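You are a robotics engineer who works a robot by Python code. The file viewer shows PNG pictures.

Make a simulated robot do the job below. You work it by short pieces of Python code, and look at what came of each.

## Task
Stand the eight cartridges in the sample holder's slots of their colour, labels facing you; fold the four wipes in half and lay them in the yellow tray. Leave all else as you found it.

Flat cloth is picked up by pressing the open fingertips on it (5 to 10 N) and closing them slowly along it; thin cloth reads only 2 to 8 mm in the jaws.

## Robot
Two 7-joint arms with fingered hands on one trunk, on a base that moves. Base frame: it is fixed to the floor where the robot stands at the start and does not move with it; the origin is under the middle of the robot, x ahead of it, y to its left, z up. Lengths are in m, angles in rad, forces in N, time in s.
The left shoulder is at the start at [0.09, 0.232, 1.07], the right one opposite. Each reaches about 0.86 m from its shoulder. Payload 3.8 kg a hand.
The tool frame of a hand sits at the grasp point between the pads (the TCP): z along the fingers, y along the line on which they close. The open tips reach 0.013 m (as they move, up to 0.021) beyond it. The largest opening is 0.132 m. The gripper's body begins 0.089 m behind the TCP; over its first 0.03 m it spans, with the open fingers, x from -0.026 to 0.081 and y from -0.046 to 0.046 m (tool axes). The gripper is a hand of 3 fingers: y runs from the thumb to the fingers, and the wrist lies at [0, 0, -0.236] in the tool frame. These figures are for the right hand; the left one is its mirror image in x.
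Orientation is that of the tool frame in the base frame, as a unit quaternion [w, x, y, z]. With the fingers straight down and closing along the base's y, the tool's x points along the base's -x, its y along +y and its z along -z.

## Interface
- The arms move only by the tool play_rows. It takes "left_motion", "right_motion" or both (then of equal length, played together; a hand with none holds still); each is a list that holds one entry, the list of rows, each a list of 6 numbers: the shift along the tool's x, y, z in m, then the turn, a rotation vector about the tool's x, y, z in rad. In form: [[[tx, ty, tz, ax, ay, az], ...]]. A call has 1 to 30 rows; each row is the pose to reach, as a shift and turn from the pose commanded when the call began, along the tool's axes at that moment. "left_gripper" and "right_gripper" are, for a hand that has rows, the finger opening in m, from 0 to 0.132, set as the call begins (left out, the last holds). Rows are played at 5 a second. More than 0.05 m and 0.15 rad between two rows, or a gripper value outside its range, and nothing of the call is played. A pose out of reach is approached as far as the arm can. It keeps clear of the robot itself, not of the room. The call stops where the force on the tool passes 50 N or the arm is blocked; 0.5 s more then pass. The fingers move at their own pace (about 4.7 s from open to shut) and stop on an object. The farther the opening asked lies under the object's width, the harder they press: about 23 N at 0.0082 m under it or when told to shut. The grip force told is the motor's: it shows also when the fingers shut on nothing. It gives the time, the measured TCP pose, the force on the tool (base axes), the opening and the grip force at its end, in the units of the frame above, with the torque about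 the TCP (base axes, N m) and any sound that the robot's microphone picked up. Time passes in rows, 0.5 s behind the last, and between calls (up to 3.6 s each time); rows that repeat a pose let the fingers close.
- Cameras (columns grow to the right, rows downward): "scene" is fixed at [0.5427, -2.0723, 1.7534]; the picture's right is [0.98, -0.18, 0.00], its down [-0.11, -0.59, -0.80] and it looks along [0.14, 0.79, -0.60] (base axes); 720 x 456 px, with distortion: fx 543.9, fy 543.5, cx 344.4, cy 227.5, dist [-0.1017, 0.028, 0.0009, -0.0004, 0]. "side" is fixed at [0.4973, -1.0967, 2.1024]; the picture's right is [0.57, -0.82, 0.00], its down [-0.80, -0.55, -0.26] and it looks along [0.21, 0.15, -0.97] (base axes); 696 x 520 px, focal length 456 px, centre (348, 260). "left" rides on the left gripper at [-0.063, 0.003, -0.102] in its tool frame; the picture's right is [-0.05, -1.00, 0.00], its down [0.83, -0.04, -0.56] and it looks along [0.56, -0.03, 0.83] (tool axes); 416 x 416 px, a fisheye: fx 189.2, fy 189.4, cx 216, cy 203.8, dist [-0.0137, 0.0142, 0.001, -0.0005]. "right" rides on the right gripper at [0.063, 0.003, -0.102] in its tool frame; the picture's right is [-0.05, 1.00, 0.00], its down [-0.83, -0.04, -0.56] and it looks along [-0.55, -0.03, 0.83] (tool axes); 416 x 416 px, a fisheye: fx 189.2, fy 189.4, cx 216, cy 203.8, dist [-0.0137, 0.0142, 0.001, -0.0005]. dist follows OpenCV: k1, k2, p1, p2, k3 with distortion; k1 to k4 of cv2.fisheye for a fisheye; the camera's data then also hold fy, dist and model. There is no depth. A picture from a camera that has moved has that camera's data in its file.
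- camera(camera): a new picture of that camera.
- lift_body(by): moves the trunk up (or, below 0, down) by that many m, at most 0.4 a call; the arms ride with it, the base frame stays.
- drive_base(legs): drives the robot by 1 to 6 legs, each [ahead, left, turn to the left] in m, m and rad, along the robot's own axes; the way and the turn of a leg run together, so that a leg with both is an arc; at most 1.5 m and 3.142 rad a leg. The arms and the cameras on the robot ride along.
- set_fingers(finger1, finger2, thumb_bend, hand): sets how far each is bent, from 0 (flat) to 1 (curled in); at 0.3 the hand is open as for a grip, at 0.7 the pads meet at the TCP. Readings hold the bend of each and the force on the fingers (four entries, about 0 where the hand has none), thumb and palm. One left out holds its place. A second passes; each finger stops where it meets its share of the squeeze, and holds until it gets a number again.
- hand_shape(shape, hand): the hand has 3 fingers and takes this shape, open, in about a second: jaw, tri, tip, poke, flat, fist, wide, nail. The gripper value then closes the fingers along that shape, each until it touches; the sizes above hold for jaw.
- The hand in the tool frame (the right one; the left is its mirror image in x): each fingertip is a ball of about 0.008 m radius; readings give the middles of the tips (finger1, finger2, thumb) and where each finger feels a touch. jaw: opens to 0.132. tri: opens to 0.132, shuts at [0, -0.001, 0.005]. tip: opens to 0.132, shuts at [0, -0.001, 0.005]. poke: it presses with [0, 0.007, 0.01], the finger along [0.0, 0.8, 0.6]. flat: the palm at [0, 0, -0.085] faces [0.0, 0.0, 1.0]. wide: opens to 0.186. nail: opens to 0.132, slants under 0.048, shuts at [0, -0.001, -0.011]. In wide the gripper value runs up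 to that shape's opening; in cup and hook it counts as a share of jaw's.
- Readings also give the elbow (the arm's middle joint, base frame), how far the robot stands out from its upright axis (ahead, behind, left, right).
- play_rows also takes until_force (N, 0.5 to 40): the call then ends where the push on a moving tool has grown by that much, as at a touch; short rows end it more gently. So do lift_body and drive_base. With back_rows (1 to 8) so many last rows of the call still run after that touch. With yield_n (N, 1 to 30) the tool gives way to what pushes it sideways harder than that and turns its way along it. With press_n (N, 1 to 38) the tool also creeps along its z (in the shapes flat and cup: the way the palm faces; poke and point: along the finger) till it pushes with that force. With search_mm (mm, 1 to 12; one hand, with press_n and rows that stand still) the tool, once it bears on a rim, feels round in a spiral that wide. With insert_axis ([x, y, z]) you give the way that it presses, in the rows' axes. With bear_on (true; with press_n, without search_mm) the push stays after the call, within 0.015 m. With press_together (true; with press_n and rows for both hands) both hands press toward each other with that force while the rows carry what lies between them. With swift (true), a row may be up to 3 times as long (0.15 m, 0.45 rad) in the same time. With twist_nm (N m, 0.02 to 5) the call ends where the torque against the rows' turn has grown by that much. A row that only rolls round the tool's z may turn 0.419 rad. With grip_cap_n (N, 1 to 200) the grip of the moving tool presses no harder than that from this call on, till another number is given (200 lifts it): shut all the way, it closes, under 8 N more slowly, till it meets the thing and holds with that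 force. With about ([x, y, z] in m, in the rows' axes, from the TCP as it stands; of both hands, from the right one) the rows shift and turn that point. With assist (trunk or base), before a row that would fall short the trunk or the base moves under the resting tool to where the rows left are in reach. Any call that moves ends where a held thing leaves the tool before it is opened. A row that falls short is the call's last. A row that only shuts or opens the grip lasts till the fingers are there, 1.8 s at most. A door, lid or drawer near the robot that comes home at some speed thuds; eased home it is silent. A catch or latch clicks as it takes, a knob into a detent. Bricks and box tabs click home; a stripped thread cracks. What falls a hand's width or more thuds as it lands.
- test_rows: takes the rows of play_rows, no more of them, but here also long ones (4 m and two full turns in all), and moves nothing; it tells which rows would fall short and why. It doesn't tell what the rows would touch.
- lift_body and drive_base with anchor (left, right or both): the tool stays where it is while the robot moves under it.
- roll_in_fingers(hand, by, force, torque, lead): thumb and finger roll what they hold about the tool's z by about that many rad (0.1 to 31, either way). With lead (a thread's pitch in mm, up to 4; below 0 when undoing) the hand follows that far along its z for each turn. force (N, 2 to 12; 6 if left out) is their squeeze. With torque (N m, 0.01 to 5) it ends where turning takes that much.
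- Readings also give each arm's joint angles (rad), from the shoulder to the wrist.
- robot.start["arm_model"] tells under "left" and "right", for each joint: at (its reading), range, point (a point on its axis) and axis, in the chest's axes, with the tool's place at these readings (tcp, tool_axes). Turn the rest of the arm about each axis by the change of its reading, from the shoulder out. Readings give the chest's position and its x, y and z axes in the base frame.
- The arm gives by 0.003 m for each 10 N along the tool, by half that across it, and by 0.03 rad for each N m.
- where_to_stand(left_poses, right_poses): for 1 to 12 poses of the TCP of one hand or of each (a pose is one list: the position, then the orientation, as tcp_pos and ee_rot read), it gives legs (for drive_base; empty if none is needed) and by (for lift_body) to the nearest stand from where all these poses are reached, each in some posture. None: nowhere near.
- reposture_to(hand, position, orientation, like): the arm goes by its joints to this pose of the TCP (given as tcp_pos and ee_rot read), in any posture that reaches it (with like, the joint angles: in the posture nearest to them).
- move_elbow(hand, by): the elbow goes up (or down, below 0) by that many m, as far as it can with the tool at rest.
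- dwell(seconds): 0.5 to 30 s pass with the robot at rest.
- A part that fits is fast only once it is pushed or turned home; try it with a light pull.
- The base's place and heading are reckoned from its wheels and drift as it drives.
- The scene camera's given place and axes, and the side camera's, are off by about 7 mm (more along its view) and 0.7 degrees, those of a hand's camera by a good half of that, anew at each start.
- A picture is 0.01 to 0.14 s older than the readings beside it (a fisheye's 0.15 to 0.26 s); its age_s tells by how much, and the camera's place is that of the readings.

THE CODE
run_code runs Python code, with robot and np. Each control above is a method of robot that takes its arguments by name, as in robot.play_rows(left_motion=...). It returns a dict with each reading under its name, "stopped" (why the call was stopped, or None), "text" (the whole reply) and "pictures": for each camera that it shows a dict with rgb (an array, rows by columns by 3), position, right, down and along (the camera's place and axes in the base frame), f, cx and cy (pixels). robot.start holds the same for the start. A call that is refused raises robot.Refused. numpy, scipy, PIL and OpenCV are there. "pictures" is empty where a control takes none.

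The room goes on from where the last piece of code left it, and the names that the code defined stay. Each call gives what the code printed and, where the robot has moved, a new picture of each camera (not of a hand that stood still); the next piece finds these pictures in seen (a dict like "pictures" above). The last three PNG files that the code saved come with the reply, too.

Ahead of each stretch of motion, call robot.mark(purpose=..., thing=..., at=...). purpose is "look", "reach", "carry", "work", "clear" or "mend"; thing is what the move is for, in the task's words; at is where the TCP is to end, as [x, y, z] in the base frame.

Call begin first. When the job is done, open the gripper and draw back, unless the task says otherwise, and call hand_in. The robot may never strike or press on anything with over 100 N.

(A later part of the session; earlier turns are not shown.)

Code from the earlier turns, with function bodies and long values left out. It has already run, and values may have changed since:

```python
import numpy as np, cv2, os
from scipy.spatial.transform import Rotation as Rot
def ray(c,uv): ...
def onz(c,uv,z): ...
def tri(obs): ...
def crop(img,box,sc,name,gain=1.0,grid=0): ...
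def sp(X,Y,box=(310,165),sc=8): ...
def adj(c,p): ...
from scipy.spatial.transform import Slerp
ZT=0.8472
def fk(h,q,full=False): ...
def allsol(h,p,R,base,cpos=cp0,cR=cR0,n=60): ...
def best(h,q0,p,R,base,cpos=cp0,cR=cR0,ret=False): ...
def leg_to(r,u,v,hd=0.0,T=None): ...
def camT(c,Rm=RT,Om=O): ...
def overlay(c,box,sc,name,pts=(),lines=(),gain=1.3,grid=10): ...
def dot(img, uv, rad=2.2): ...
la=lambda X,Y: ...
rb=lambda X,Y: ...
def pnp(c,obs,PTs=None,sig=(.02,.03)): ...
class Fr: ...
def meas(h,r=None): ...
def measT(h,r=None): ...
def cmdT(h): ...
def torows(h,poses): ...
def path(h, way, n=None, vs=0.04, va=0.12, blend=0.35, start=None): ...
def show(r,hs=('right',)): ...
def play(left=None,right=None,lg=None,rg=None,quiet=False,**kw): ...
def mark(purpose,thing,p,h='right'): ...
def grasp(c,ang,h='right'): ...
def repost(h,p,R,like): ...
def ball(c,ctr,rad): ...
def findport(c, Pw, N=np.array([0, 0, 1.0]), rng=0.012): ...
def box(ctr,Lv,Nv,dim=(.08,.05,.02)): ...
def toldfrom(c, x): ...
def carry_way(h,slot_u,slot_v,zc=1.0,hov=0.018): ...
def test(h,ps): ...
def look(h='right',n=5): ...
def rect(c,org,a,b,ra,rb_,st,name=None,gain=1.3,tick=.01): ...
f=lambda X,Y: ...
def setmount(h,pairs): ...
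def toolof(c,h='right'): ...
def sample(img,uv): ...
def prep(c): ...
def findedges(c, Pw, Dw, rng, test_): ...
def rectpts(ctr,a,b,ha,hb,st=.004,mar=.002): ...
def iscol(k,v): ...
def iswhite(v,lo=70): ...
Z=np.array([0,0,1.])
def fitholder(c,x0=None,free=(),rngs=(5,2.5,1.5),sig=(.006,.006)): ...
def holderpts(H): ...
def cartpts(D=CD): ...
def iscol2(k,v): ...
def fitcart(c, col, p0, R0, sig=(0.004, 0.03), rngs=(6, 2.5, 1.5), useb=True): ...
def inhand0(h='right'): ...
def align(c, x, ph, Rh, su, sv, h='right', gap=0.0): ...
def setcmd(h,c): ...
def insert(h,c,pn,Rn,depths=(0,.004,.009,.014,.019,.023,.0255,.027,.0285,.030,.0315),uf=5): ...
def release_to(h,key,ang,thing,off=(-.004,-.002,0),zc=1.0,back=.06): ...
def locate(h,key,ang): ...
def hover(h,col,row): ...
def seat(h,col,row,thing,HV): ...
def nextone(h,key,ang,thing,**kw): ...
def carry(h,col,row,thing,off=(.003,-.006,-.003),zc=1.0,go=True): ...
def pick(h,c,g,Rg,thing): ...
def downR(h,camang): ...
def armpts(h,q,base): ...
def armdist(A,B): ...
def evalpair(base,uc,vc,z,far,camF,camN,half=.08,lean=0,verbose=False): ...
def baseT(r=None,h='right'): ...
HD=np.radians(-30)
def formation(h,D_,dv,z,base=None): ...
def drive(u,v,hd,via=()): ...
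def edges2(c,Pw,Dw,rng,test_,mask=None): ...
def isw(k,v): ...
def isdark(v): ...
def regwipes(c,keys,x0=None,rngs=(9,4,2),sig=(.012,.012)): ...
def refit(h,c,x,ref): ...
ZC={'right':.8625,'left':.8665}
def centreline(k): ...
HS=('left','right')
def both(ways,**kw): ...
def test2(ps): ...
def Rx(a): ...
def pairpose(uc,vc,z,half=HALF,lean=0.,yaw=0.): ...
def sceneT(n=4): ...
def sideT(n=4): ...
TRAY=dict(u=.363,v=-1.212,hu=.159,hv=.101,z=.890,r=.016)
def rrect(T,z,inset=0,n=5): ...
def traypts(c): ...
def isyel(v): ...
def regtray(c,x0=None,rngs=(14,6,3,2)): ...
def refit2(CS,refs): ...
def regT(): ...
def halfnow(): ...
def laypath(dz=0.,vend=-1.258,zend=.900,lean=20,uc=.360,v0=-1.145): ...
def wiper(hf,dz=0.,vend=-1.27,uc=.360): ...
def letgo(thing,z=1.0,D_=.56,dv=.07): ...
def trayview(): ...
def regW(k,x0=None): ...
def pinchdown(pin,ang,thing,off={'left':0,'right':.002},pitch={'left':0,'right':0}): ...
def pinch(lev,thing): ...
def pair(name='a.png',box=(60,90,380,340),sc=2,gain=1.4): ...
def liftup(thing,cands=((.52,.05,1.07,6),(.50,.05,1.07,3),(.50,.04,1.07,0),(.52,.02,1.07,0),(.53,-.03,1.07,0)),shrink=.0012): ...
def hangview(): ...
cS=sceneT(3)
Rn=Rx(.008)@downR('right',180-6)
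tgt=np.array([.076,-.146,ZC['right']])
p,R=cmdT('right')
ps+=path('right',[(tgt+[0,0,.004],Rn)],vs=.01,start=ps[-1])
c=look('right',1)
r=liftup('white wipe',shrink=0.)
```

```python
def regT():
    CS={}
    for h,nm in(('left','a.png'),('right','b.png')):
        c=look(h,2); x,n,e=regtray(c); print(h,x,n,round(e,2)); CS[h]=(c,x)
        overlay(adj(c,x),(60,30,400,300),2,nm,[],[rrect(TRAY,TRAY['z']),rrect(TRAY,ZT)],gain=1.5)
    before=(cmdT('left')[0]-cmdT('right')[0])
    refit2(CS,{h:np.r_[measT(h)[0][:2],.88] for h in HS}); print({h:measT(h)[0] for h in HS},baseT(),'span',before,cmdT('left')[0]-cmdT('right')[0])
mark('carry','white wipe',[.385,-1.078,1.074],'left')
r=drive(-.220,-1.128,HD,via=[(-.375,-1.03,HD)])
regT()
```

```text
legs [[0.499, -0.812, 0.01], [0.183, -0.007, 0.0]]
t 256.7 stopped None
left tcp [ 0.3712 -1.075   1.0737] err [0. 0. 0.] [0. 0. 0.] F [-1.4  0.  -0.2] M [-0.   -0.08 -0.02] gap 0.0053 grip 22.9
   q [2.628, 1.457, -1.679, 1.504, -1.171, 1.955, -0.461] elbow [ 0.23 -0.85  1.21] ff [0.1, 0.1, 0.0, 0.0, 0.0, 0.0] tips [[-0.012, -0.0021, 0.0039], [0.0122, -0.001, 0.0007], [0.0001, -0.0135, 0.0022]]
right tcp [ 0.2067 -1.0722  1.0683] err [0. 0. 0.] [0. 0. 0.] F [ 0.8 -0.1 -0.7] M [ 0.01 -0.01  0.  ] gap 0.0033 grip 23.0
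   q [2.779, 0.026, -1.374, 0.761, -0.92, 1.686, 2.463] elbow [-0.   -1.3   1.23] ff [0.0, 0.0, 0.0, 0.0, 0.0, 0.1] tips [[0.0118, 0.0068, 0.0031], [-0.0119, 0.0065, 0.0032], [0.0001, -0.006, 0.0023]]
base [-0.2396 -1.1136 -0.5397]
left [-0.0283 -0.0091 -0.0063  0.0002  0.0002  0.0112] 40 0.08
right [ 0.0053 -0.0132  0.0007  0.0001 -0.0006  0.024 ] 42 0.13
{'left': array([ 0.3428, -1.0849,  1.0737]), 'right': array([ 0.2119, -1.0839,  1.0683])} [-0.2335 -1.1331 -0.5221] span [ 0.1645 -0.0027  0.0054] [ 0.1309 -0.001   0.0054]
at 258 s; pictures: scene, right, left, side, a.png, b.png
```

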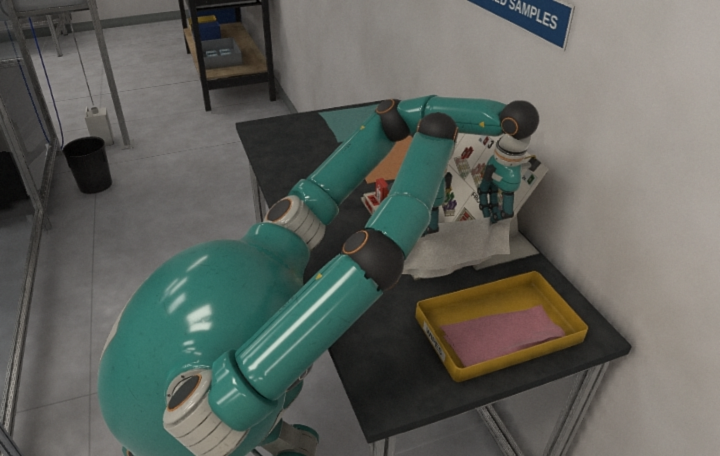

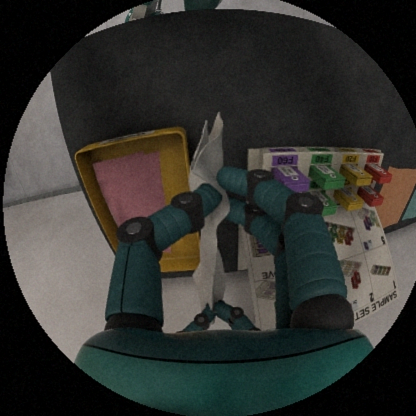

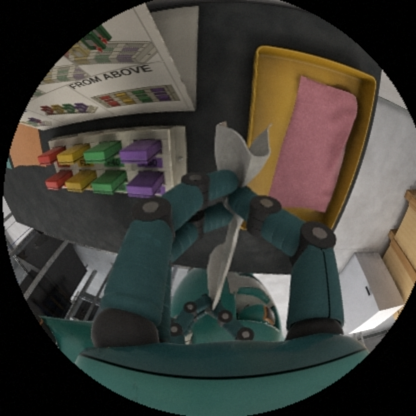

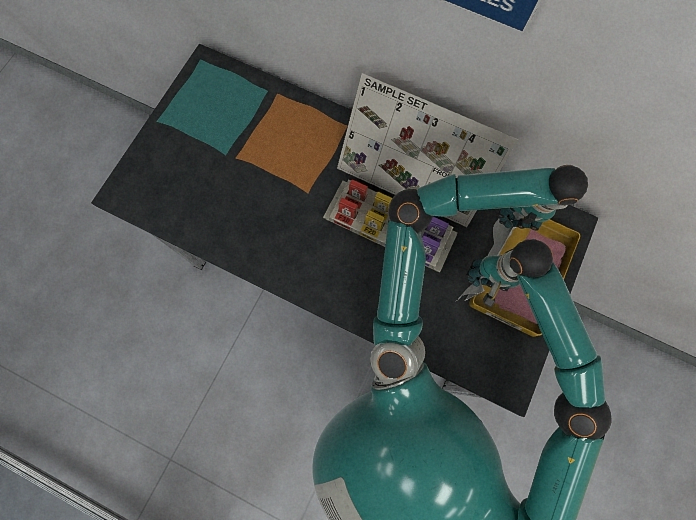

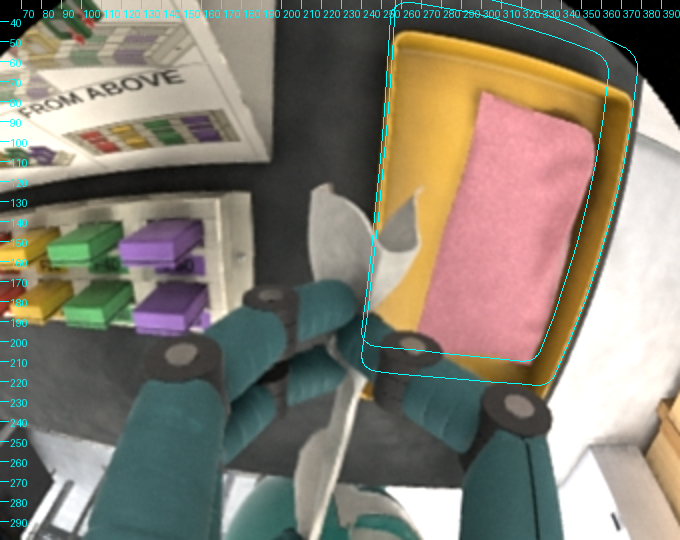

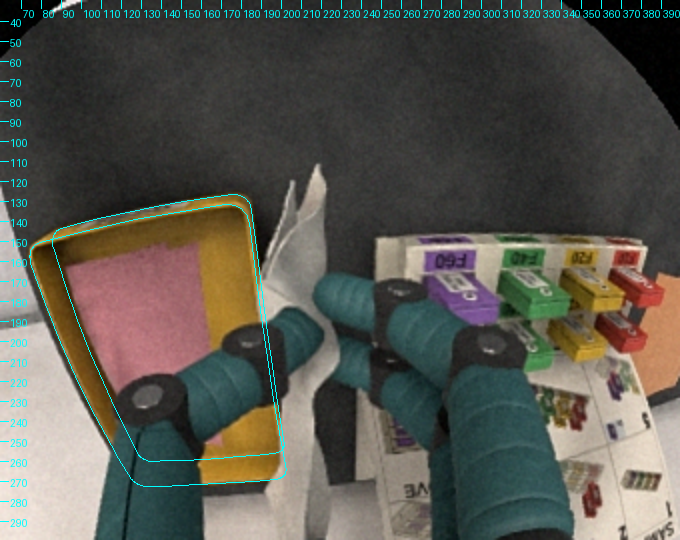

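```python
def isdark(v): return v.max()<125 and v.max()<1.3*v.min()+6
def regT(x0={'left':None,'right':None}):
    CS={}
    for h,nm in(('right','b.png'),('left','a.png')):
        c=look(h,2); xi=x0[h]
        if xi is None and h=='left': xi=np.r_[CS['right'][1][:2],-.005,0,0,0]
        x,n,e=regtray(c,xi,rngs=(14,6,3,2) if h=='right' else (7,4,2)); print(h,x,n,round(e,2)); CS[h]=(c,x)
        overlay(adj(c,x),(60,30,400,300),2,nm,[],[rrect(TRAY,TRAY['z']),rrect(TRAY,ZT)],gain=1.5)
    before=(cmdT('left')[0]-cmdT('right')[0])
    refit2(CS,{h:np.r_[measT(h)[0][:2],.88] for h in HS}); print({h:measT(h)[0] for h in HS},baseT(),'span',before,cmdT('left')[0]-cmdT('right')[0])
regT({'left':np.array([.034,0,-.005,0,0,0]),'right':None})
```

```text
right [ 0.0003 -0.0006  0.0005  0.0004 -0.0007  0.0048] 48 0.13
left [ 0.0377 -0.0002 -0.0063  0.0002 -0.0003 -0.0051] 44 0.09
{'left': array([ 0.3806, -1.0845,  1.0737]), 'right': array([ 0.2123, -1.084 ,  1.0683])} [-0.2331 -1.1332 -0.5222] span [ 0.1309 -0.001   0.0054] [ 0.1683 -0.0005  0.0054]
at 258 s; pictures: b.png, a.png
```

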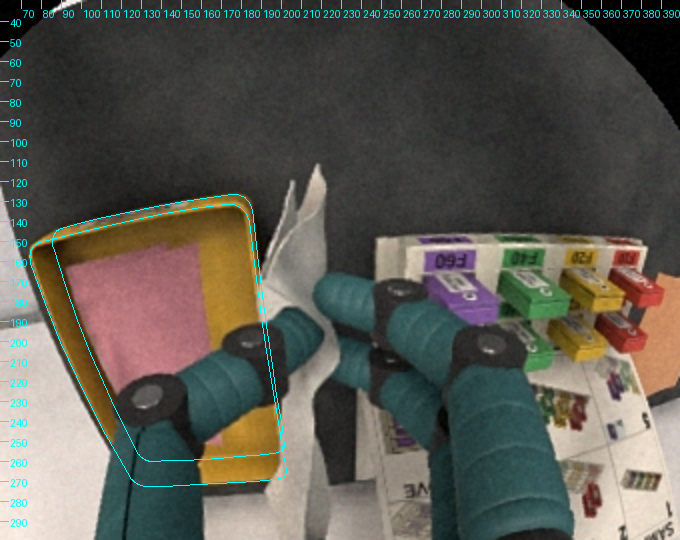

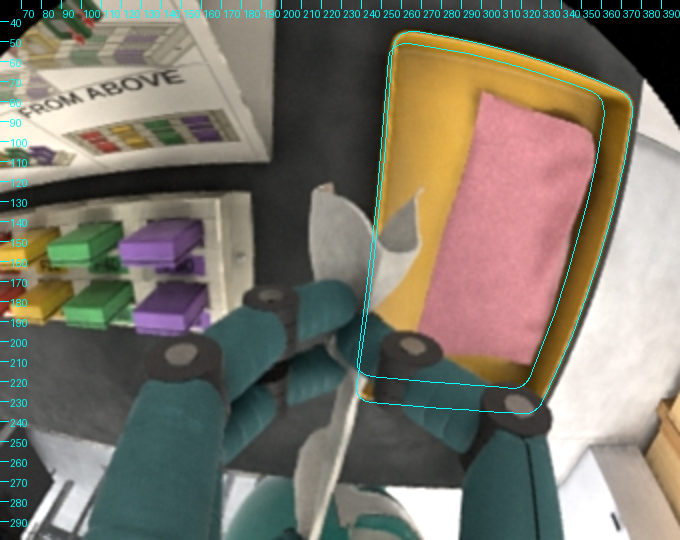

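```python
def lay(thing,dz,vend,uc=.360,first=(-.022,-1.070,1.025,14)):
    hf=halfnow(); W2=[pairpose(uc+first[0],first[1],first[2],hf,np.radians(first[3]))]+wiper(hf,dz,vend,uc)
    ps=both({h:[w[h] for w in W2] for h in HS},vs=.017,blend=.5); print(len(ps['left']))
    if not test2(ps): return None
    mark('carry',thing,ps['left'][-1][0],'left'); r=play(**ps)
    pair(box=(90,70,340,260),sc=2.6,gain=1.4); return r
r=lay('white wipe',.012,-1.260)
```

```text
21
t 262.7 stopped None
left tcp [ 0.4438 -1.2597  0.9132] err [-0.0004  0.0003  0.0002] [-0.001  0.002 -0.003] F [-0.2 -0.4 -0.4] M [ 0.07 -0.03  0.  ] gap 0.0053 grip 22.7
   q [2.283, 0.714, -1.749, 0.771, -1.319, 1.829, -0.574] elbow [ 0.27 -1.1   1.13] ff [0.0, 0.0, 0.0, 0.0, 0.0, 0.0] tips [[-0.012, -0.0021, 0.0039], [0.0122, -0.001, 0.0007], [0.0001, -0.0135, 0.0022]]
right tcp [ 0.2755 -1.2595  0.9094] err [-0.0004  0.0005  0.0004] [-0.003  0.002  0.001] F [-0.1  0.4 -0.9] M [-0.   -0.03 -0.01] gap 0.0033 grip 23.4
   q [2.292, 0.471, -1.463, 1.192, -1.033, 1.332, 2.215] elbow [ 0.03 -1.51  1.13] ff [0.1, 0.1, 0.0, 0.0, 0.1, 0.0] tips [[0.0118, 0.0068, 0.0031], [-0.0119, 0.0065, 0.0032], [0.0001, -0.006, 0.0023]]
   ["left joints allow a turn about the tool's z of: [2.443, -3.665]", "right joints allow a turn about the tool's z of: [1.396, -5.236]"]
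at 263 s; pictures: scene, right, left, side, a.png
```

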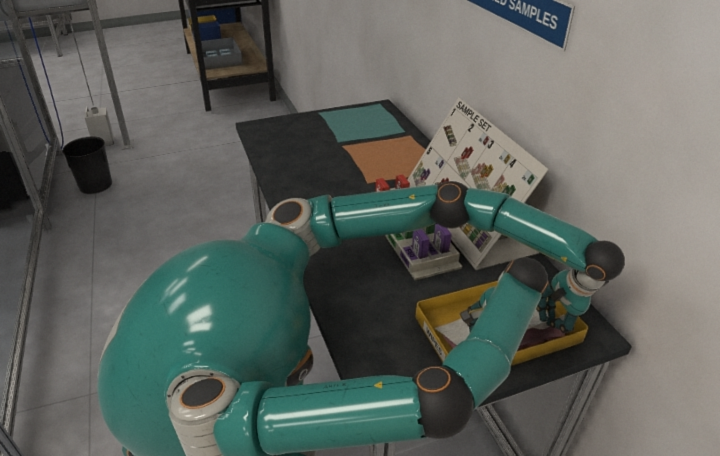

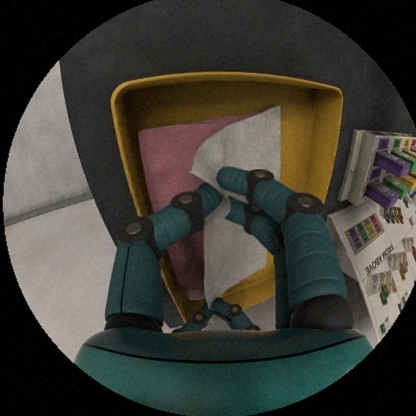

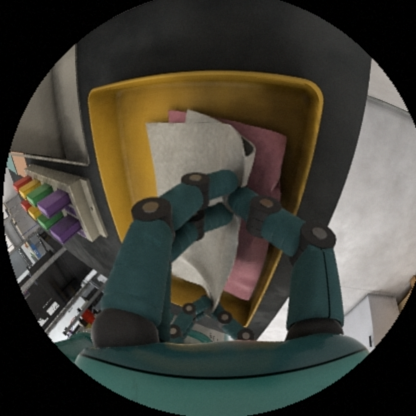

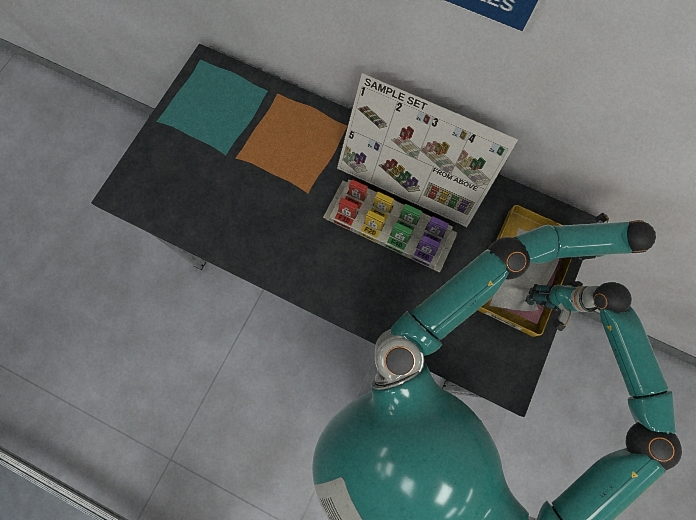

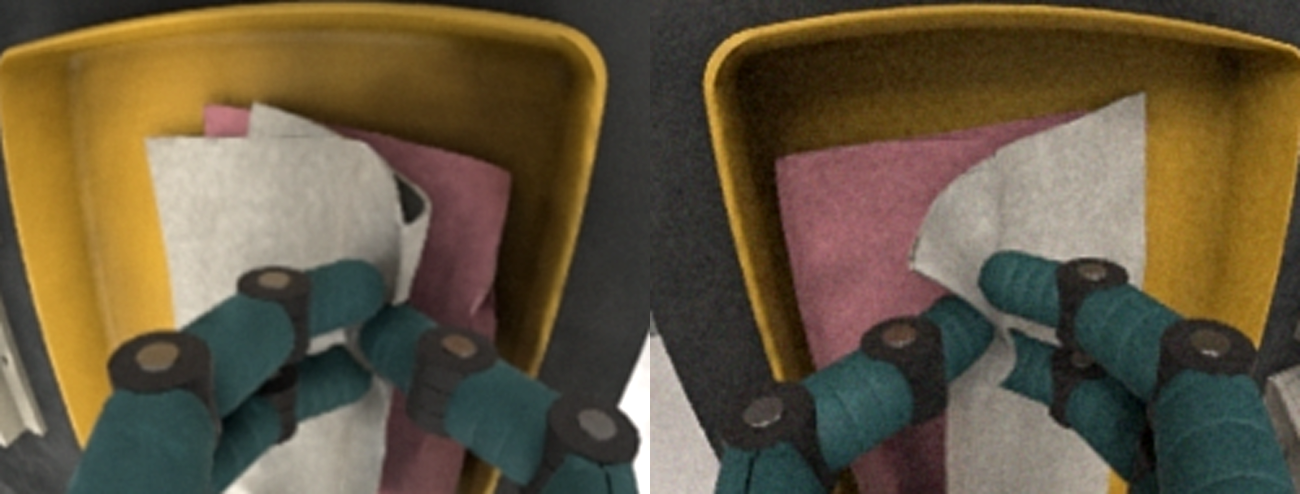

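```python
r=letgo('white wipe'); trayview()
overlay(cS,(40,50,260,330),3.5,'a.png',[],[[[u,-.12,.3],[u,-.12,1.2]] for u in(-.246,-.196)]+[[[-.4,-.12,z],[-.15,-.12,z]] for z in(.80,.847)],gain=1.6)
for hd in(-22,-26,-30):
  for ub in(-.20,-.185):
    for dv in(.04,.08,.12):
        o=[]
        for hf_ in(.075,.085):
            b=(ub,-.44+dv,np.radians(hd)); m,d=evalpair(b,.442,-.44,.858,'left',0,180,hf_); o.append((m,d))
        print(hd,ub,dv,o)
```

```text
t 266.4 stopped None
left tcp [ 0.4114 -1.2029  1.0049] err [-0.001  -0.0004  0.0009] [-0.004 -0.004 -0.003] F [-0.3  0.  -0.1] M [-0.01 -0.06  0.01] gap 0.0499 grip 0.0
   q [2.431, 1.216, -1.627, 1.344, -1.18, 1.698, -0.415] elbow [ 0.27 -0.94  1.19] ff [0.1, 0.0, 0.1, 0.0, 0.0, 0.1] tips [[-0.0126, 0.0323, 0.0047], [0.012, 0.0327, 0.0048], [0.0003, -0.0335, 0.004]]
right tcp [ 0.2425 -1.2029  1.0008] err [ 0.0001 -0.0002  0.0008] [-0.004 -0.002 -0.003] F [ 0.2 -0.   0. ] M [0.01 0.03 0.  ] gap 0.0508 grip 0.1
   q [2.615, 0.257, -1.501, 1.065, -1.033, 1.606, 2.402] elbow [ 0.02 -1.41  1.21] ff [0.0, 0.0, 0.0, 0.0, 0.1, 0.1] tips [[0.012, 0.0328, 0.0051], [-0.012, 0.0332, 0.0045], [-0.0001, -0.0344, 0.0044]]
   ["left joints allow a turn about the tool's z of: [2.618, -3.491]", "right joints allow a turn about the tool's z of: [0.873, -5.411]"]
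-22 -0.2 0.04 [([0.61, 0.46], 0.097), ([0.59, 0.51], 0.102)]
-22 -0.2 0.08 [([0.58, 0.58], 0.093), ([0.52, 0.6], 0.096)]
-22 -0.2 0.12 [([0.27, 0.6], 0.081), ([-1.0, 0.61], 0.074)]
-22 -0.185 0.04 [([0.64, 0.53], 0.104), ([0.62, 0.57], 0.113)]
-22 -0.185 0.08 [([0.61, 0.59], 0.103), ([0.58, 0.59], 0.108)]
-22 -0.185 0.12 [([0.57, 0.61], 0.096), ([0.41, 0.6], 0.102)]
-26 -0.2 0.04 [([0.64, 0.18], 0.103), ([0.62, 0.35], 0.112)]
-26 -0.2 0.08 [([0.61, 0.43], 0.102), ([0.59, 0.49], 0.11)]
-26 -0.2 0.12 [([0.58, 0.56], 0.097), ([0.49, 0.59], 0.102)]
-26 -0.185 0.04 [([0.66, 0.38], 0.11), ([0.64, 0.44], 0.12)]
-26 -0.185 0.08 [([0.64, 0.52], 0.11), ([0.62, 0.56], 0.12)]
-26 -0.185 0.12 [([0.6, 0.6], 0.107), ([0.58, 0.59], 0.114)]
-30 -0.2 0.04 [([0.65, -1.0], 0.125), ([0.64, -1.0], 0.125)]
-30 -0.2 0.08 [([0.63, -1.0], 0.112), ([0.62, 0.31], 0.118)]
-30 -0.2 0.12 [([0.6, 0.38], 0.107), ([0.58, 0.46], 0.115)]
-30 -0.185 0.04 [([0.65, -1.0], 0.116), ([0.66, 0.27], 0.125)]
-30 -0.185 0.08 [([0.65, 0.36], 0.116), ([0.64, 0.42], 0.126)]
-30 -0.185 0.12 [([0.63, 0.49], 0.115), ([0.61, 0.54], 0.124)]
at 266 s; pictures: scene, right, left, side, c.png, a.png
```

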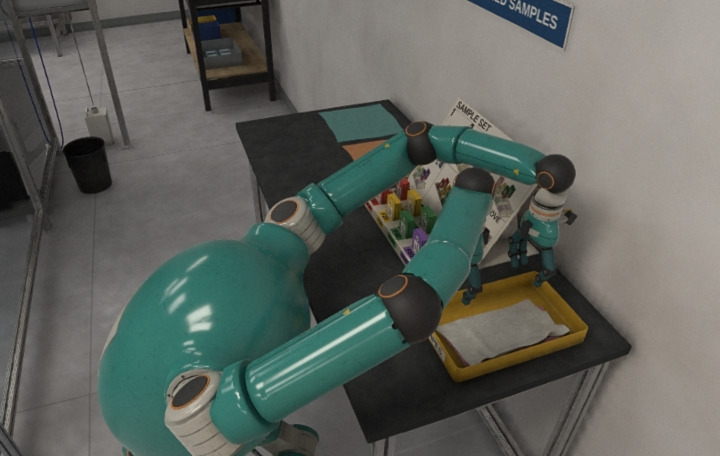

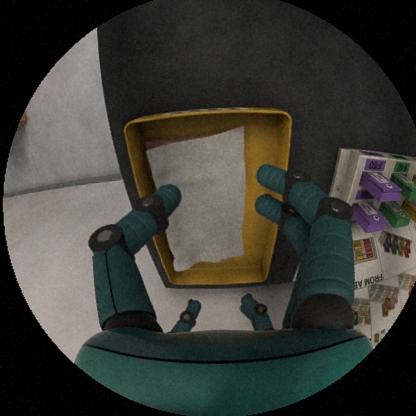

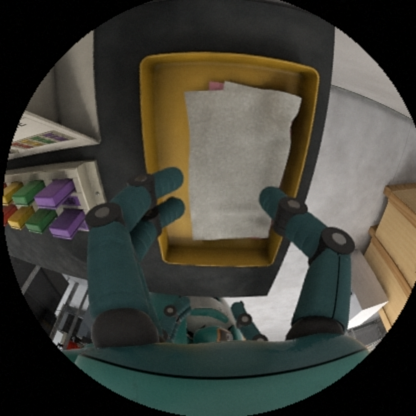

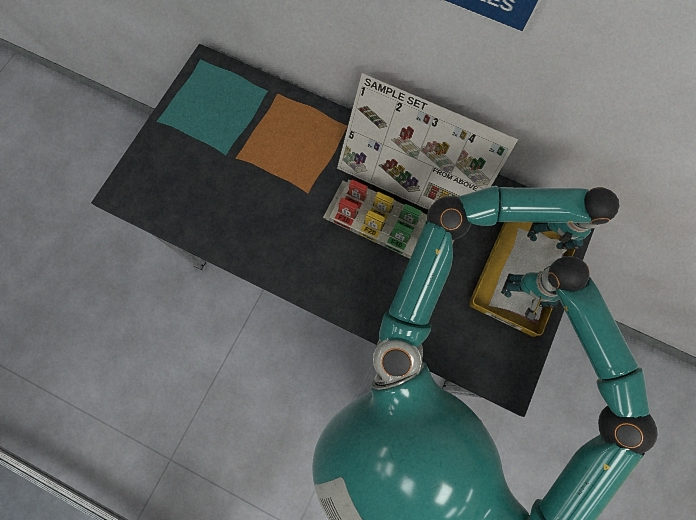

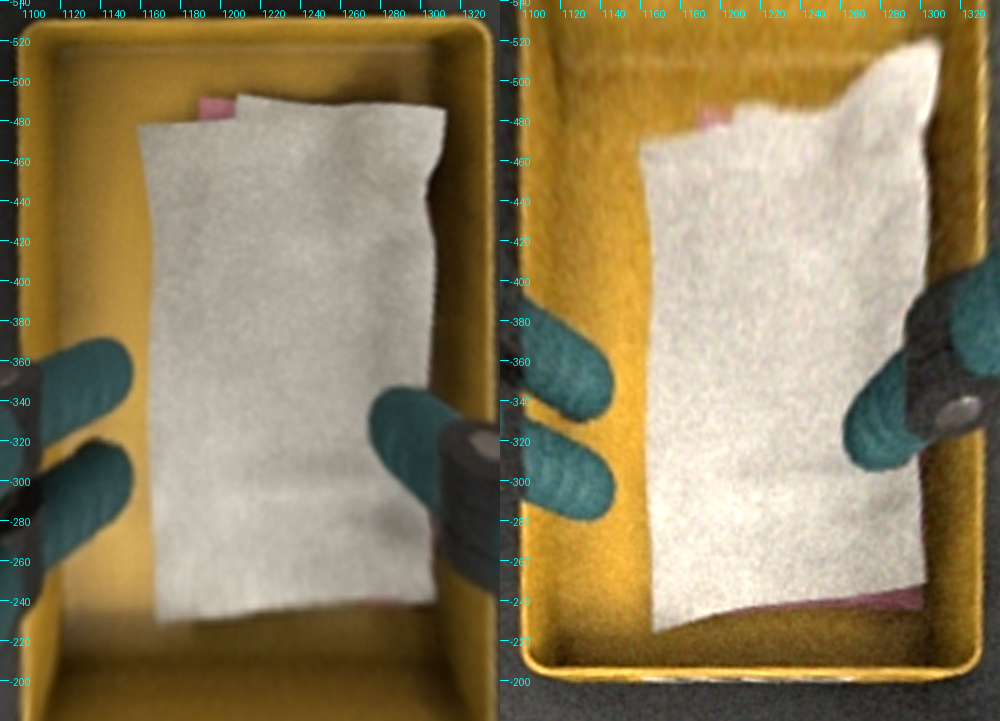

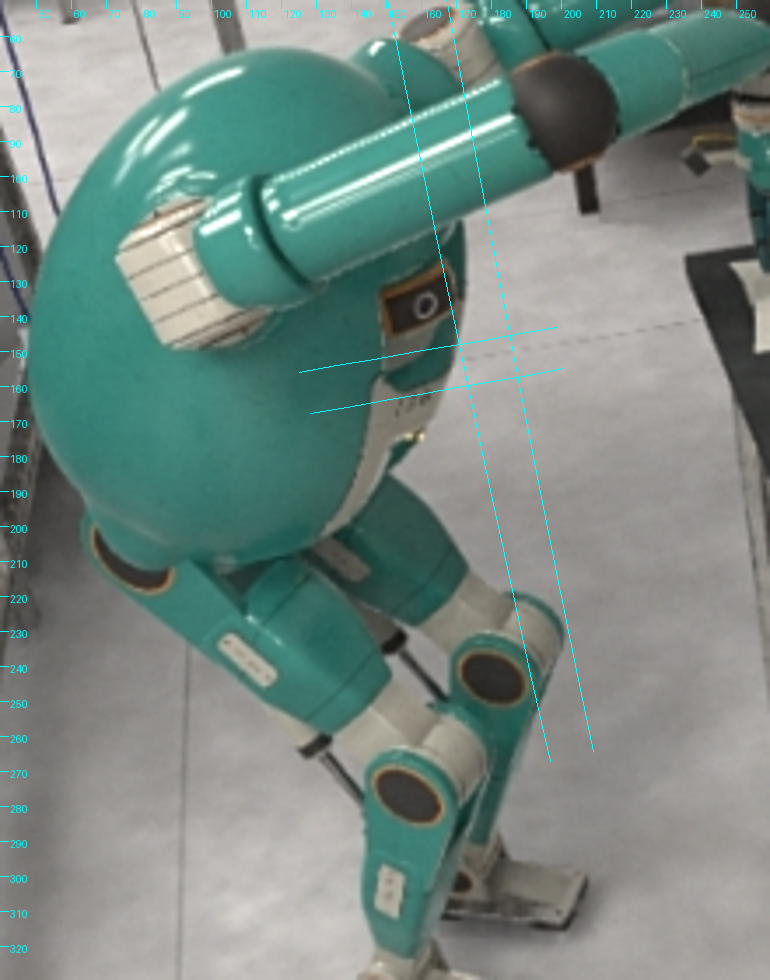

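```python
cl,cr=look('left',6),look('right',6); cS=sceneT(6)
crop(cl['rgb'],(170,60,325,170),7.5,'a.png',1.35,10)
crop(cS['rgb'],(490,280,595,365),10,'b.png',1.5,10)
crop(cr['rgb'],(130,115,270,285),6,'c.png',2.0,10)
```

```text
at 266 s; pictures: a.png, b.png, c.png
```

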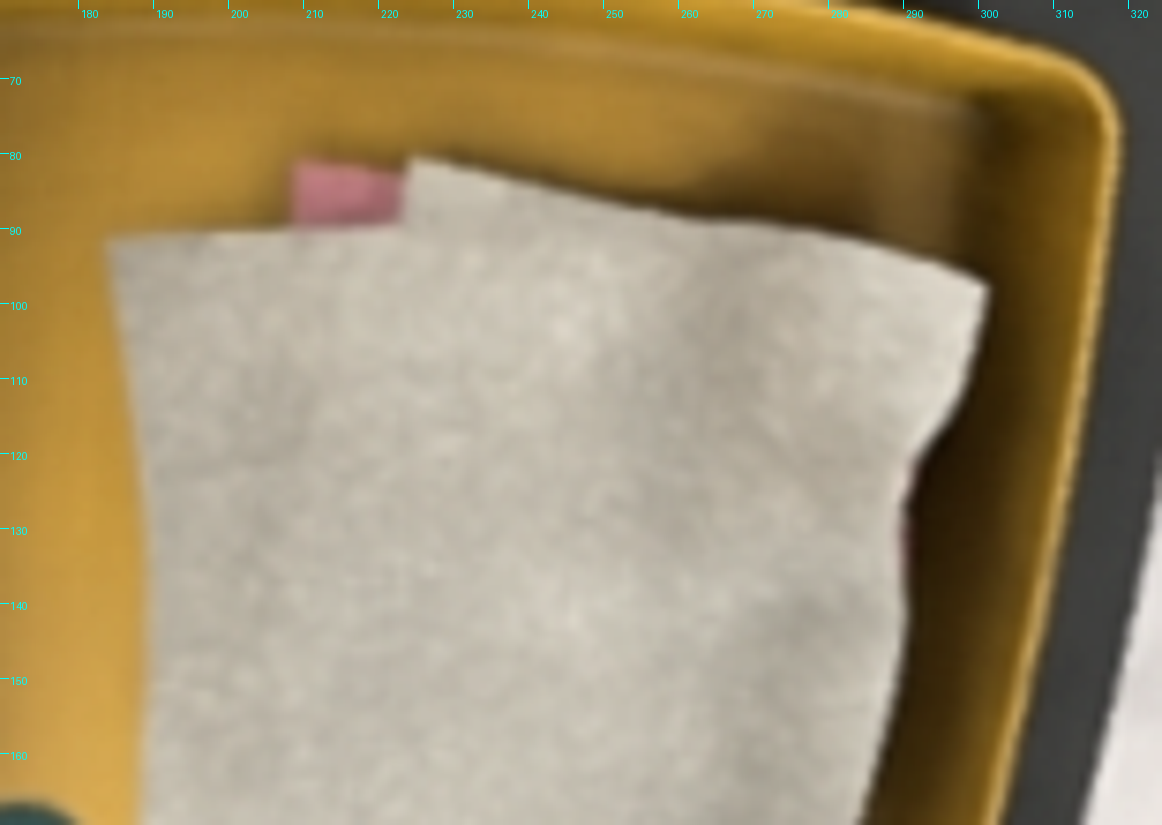

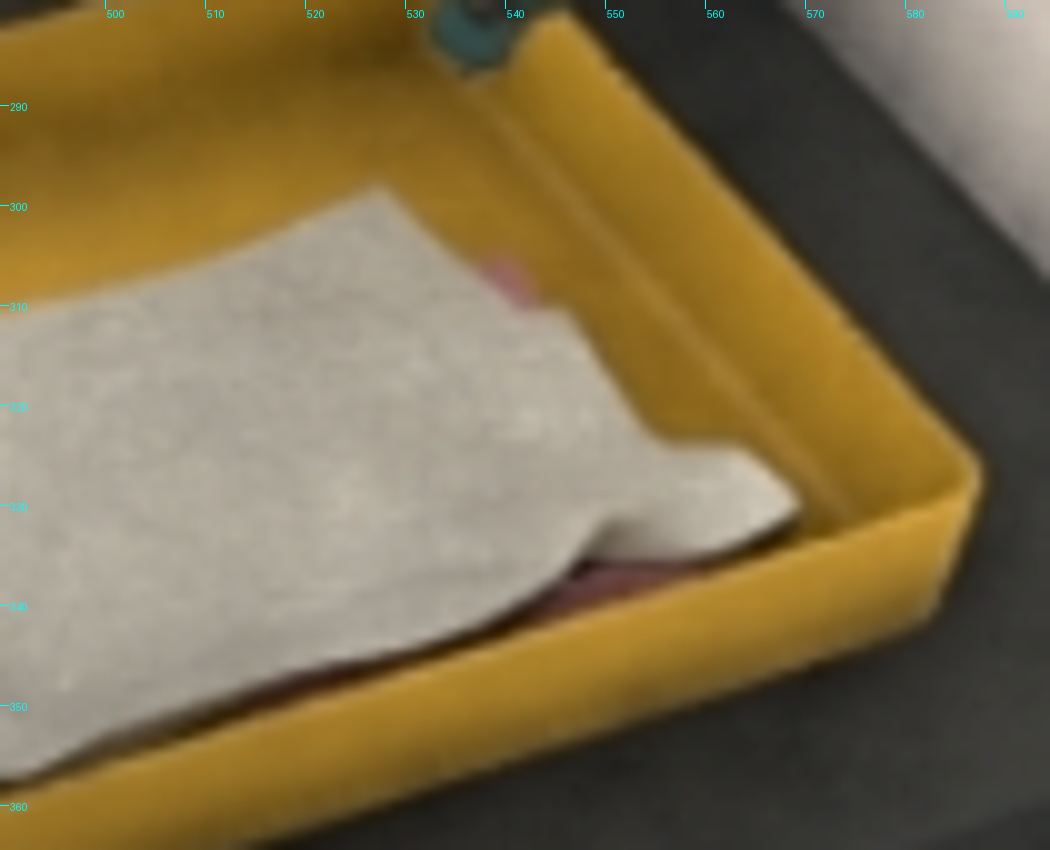

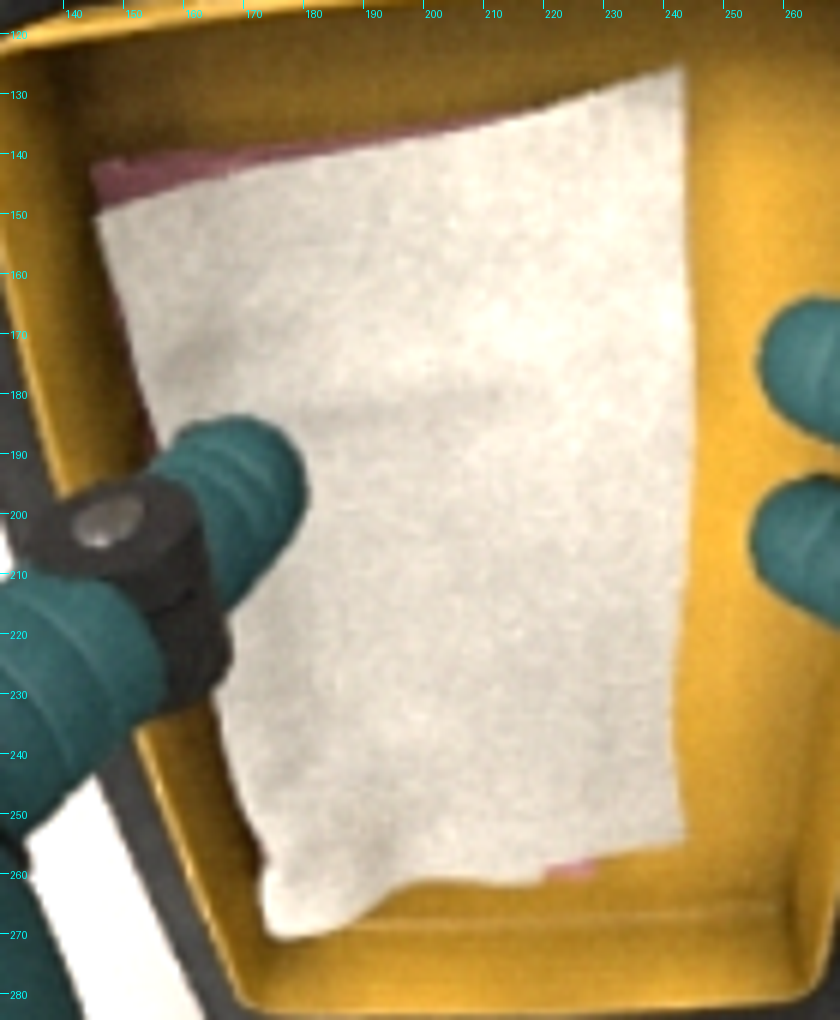

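```python
xl,_,_=regtray(cl,rngs=(4,2)); xr,_,_=regtray(cr,rngs=(4,2)); print(xl,xr); cla,cra=adj(cl,xl),adj(cr,xr)
a_=lambda X,Y: sp(X,Y,(170,60),7.5); b_=lambda X,Y: sp(X,Y,(490,280),10); c_=lambda X,Y: sp(X,Y,(130,115),6)
for nm,o in dict(top=[(cla,a_(104,237)),(cS,b_(380,180)),(cra,c_(686,842))],low=[(cla,a_(409,155)),(cS,b_(562,305)),(cra,c_(543,883))],pink=[(cla,a_(294,160)),(cS,b_(508,255)),(cra,c_(595,877))],ridge=[(cla,a_(990,286)),(cS,b_(803,505)),(cra,c_(270,938))],notch=[(cla,a_(402,224)),(cS,b_(530,310))]).items(): print(nm,*tri(o))
```

```text
[-0.0014  0.0015 -0.0066  0.0003 -0.     -0.006 ] [ 0.0025  0.0002 -0.0002  0.0004  0.002   0.0022]
top [ 0.4785 -1.1576  0.8511] [array([ 0.9, -1.4]), array([-1.4, -0. ]), array([-0.3,  0.5])]
low [ 0.4943 -1.2075  0.8524] [array([ 0.8, -1.7]), array([-1.4, -0.3]), array([-0.6,  0. ])]
pink [ 0.4925 -1.189   0.852 ] [array([ 1. , -1.6]), array([-1.4, -0.3]), array([-0.5, -0. ])]
ridge [ 0.4845 -1.2981  0.8822] [array([ 1.1, -1.8]), array([-1.3, -0.4]), array([-0.6, -0.4])]
notch [ 0.4825 -1.2087  0.8566] [array([ 2.4, -2. ]), array([-1.7, -0.4])]
at 266 s; pictures: none, as the robot has not moved
```

```python
m2t=toldfrom(cl,xl); lowc=onz(cla,a_(409,155),.8535)[0]; print(lowc,m2t(lowc))
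Rth=Rot.from_euler('y',-10,degrees=True).as_matrix()@Rx(np.radians(20))@downR('left',0)
thumb=np.array([0,-.0185,.004])
spot=m2t(lowc+[-.0035,-.005,0]); spot[2]=.858+.008
tcp=spot-Rth@thumb; print(tcp,[tcp+Rth@np.array([sx,.018,.005]) for sx in(-.012,.012)])
ps=path('left',[(tcp+[-.005,0,.05],Rth),(tcp+[0,0,.007],Rth)],vs=.02)
t=test('left',ps+[(tcp-[0,0,.005],Rth),(tcp+[0,.03,-.005],Rth)])
if 'every row' in t['text']:
    mark('mend','white wipe',tcp,'left'); r=play(left=ps,lg=.02)
    c=look('left',3); tp,TR=toolof(c,'left')
    overlay(c,(140,120,310,270),6,'a.png',[m2t(lowc)],[ball(c,tp+TR@np.array(t_),.008) for t_ in r['left_fingertips']],gain=1.4)
```

```text
[ 0.4919 -1.2066  0.8535] [ 0.4933 -1.2081  0.8601]
[ 0.4881 -1.1971  0.8759] [array([ 0.4997, -1.1785,  0.8795]), array([ 0.4761, -1.1785,  0.8753])]
every row is in reach
left fingertips at the last pose, as now bent (base frame): [[1.12, -1.237, 0.883], [1.097, -1.24, 0.879], [1.12, -1.301, 0.859]]
t 268.6 stopped None
left tcp [ 0.4878 -1.1967  0.883 ] err [-0.0003  0.0003  0.0001] [0.002 0.001 0.001] F [-0.8 -0.4 -0.2] M [ 0.07 -0.1  -0.01] gap 0.0205 grip 0.1
   q [2.251, 0.935, -1.787, 1.082, -1.475, 1.649, -0.452] elbow [ 0.28 -1.03  1.14] ff [0.0, 0.0, 0.0, 0.1, 0.1, 0.1] tips [[-0.0124, 0.0166, 0.0054], [0.0129, 0.0172, 0.0046], [0.0002, -0.0181, 0.0036]]
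   ["left joints allow a turn about the tool's z of: [2.443, -3.491]"]
at 269 s; pictures: scene, left, side, a.png
```

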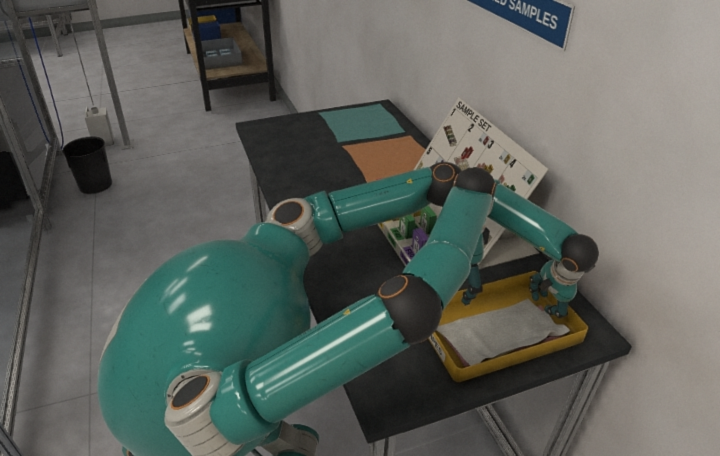

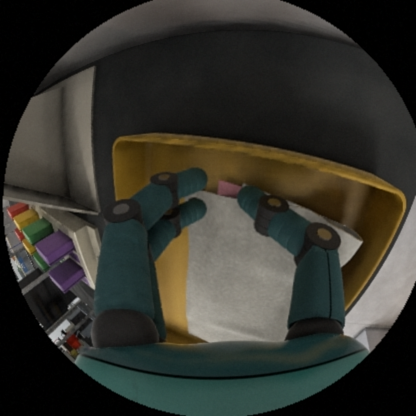

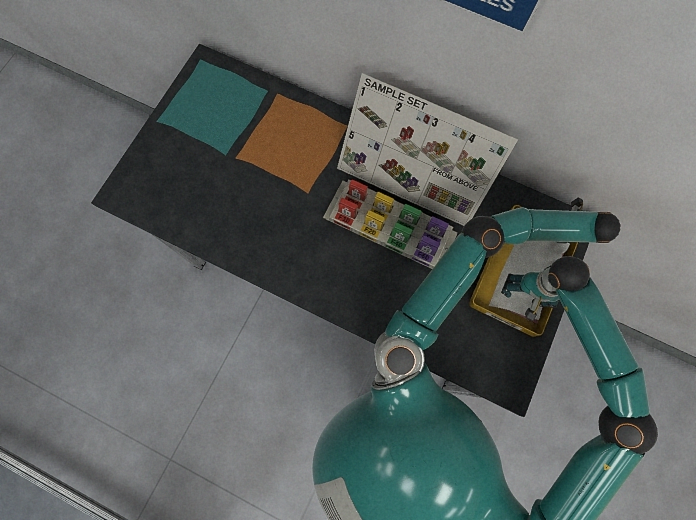

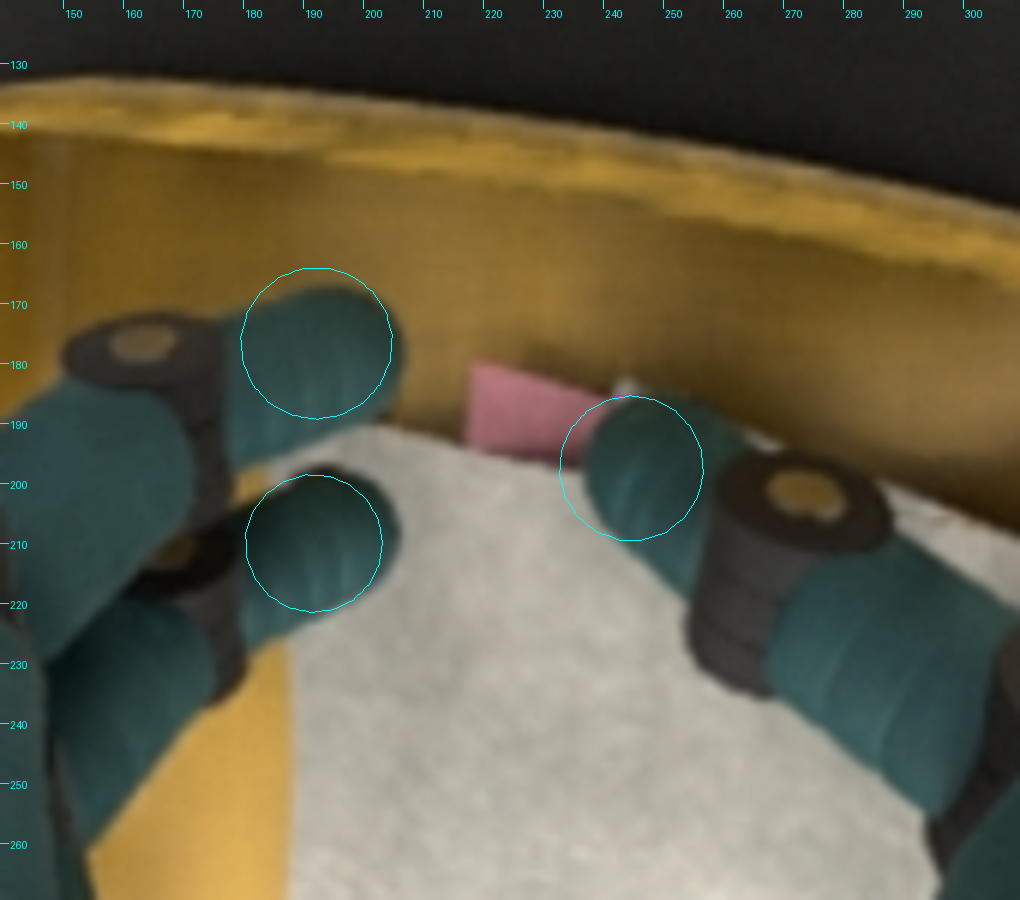

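```python
d_=lambda X,Y: sp(X,Y,(140,120),6)
pc,e=tri([(cl,a_(409,155)),(c,d_(621,376))]); pn_,e2=tri([(cl,a_(294,160)),(c,d_(473,360))]); print('corner',pc,e,'pink',pn_,e2)
tc=tp+TR@np.array(r['left_fingertips'][2]); seen_=c['position']+ray(c,d_(658,468))[0]*np.linalg.norm(tc-c['position']); print('thumb',tc,seen_)
print('top edge at corner v',onz(c,d_(585,468),pc[2]+.002))
```

```text
corner [ 0.494  -1.2077  0.8553] [array([-0.5, -0.3]), array([0.7, 0.6])] pink [ 0.4922 -1.1887  0.8562] [array([-0.5, -0.3]), array([0.7, 0.6])]
thumb [ 0.4894 -1.2127  0.8728] [ 0.49   -1.2155  0.8722]
top edge at corner v [[ 0.4821 -1.2048  0.8573]]
at 269 s; pictures: none, as the robot has not moved
```

```python
p,R=cmdT('left'); ax=[float(v) for v in R.T@(-Z)]
q=p+[.001,.0015,0]
r=play(left=[(q,R)]*5,press_n=3,insert_axis=ax)
if r['left_wrist_force'][2]>1.2:
    p,R=cmdT('left')
    r=play(left=[(p+np.array([-.002,.030,0])*t,R) for t in(.08,.22,.38,.54,.70,.85,.96,1)],press_n=3,insert_axis=ax)
c=look('left',2); crop(c['rgb'],(120,120,390,290),4,'a.png',1.4,10)
```

```text
t 269.9 stopped None
left tcp [ 0.489  -1.1959  0.8775] err [0. 0. 0.] [0. 0. 0.] F [-0.3 -0.6  0.3] M [ 0.07 -0.02  0.01] gap 0.0205 grip 0.1
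   q [2.243, 0.935, -1.789, 1.082, -1.478, 1.639, -0.45] elbow [ 0.28 -1.03  1.13] ff [0.0, 0.0, 0.0, 0.1, 0.0, 0.1] tips [[-0.0124, 0.0166, 0.0054], [0.0129, 0.0172, 0.0046], [0.0002, -0.0181, 0.0036]]
   ["left joints allow a turn about the tool's z of: [2.443, -3.491]"]
at 270 s; pictures: scene, left, side, a.png
```

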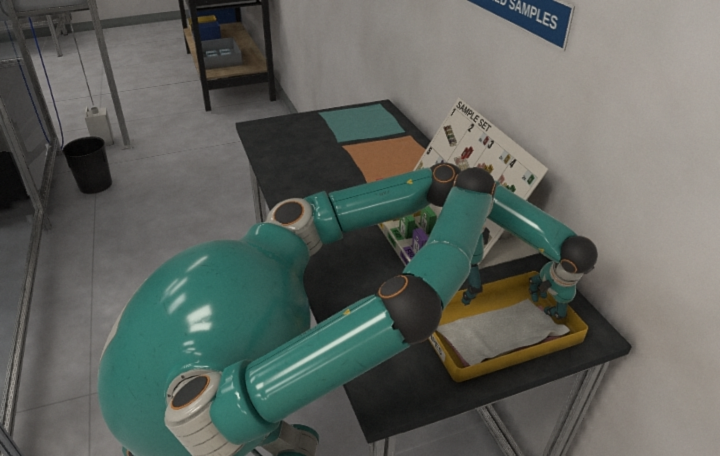

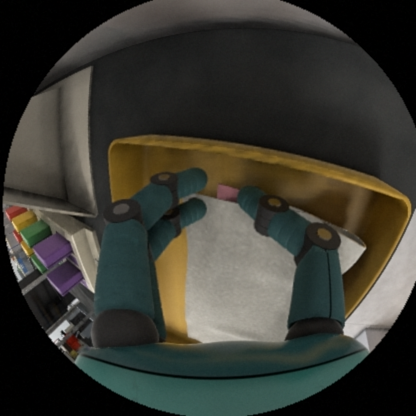

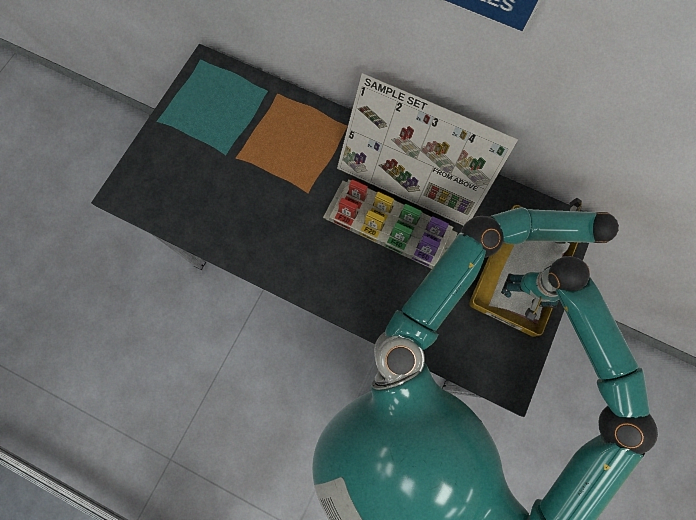

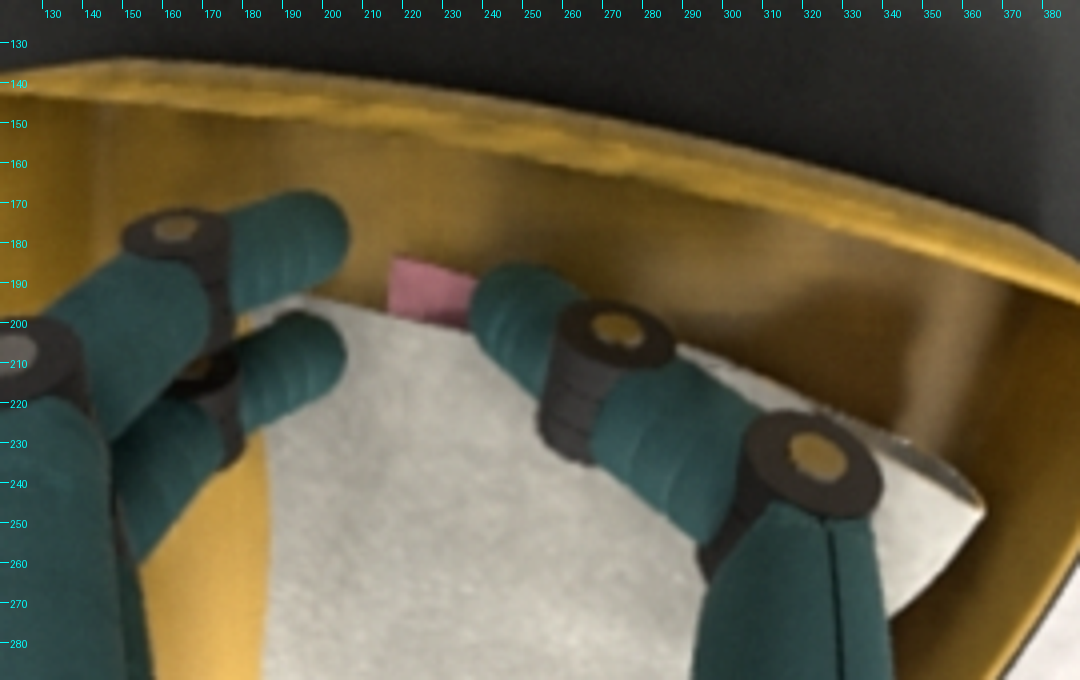

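```python
p,R=cmdT('left')
r=play(left=[(p,R)]*5+[(p+np.array([-.002,.030,0])*t,R) for t in(.08,.22,.38,.54,.70,.85,.96,1)],press_n=3,insert_axis=ax)
c=look('left',2); crop(c['rgb'],(120,120,390,290),4,'a.png',1.4,10)
```

```text
t 272.9 stopped None
left tcp [ 0.4868 -1.1655  0.8765] err [0. 0. 0.] [0. 0. 0.] F [-0.6 -1.8  2. ] M [-0.03 -0.06 -0.01] gap 0.0187 grip 0.0
   q [2.244, 1.038, -1.792, 1.206, -1.492, 1.623, -0.428] elbow [ 0.29 -1.    1.14] ff [0.0, 0.0, 0.0, 0.0, 0.0, 0.0] tips [[-0.0124, 0.0166, 0.0054], [0.0129, 0.0172, 0.0046], [0.0002, -0.0181, 0.0036]]
   ["left joints allow a turn about the tool's z of: [2.443, -3.491]"]
at 273 s; pictures: scene, left, side, a.png
```

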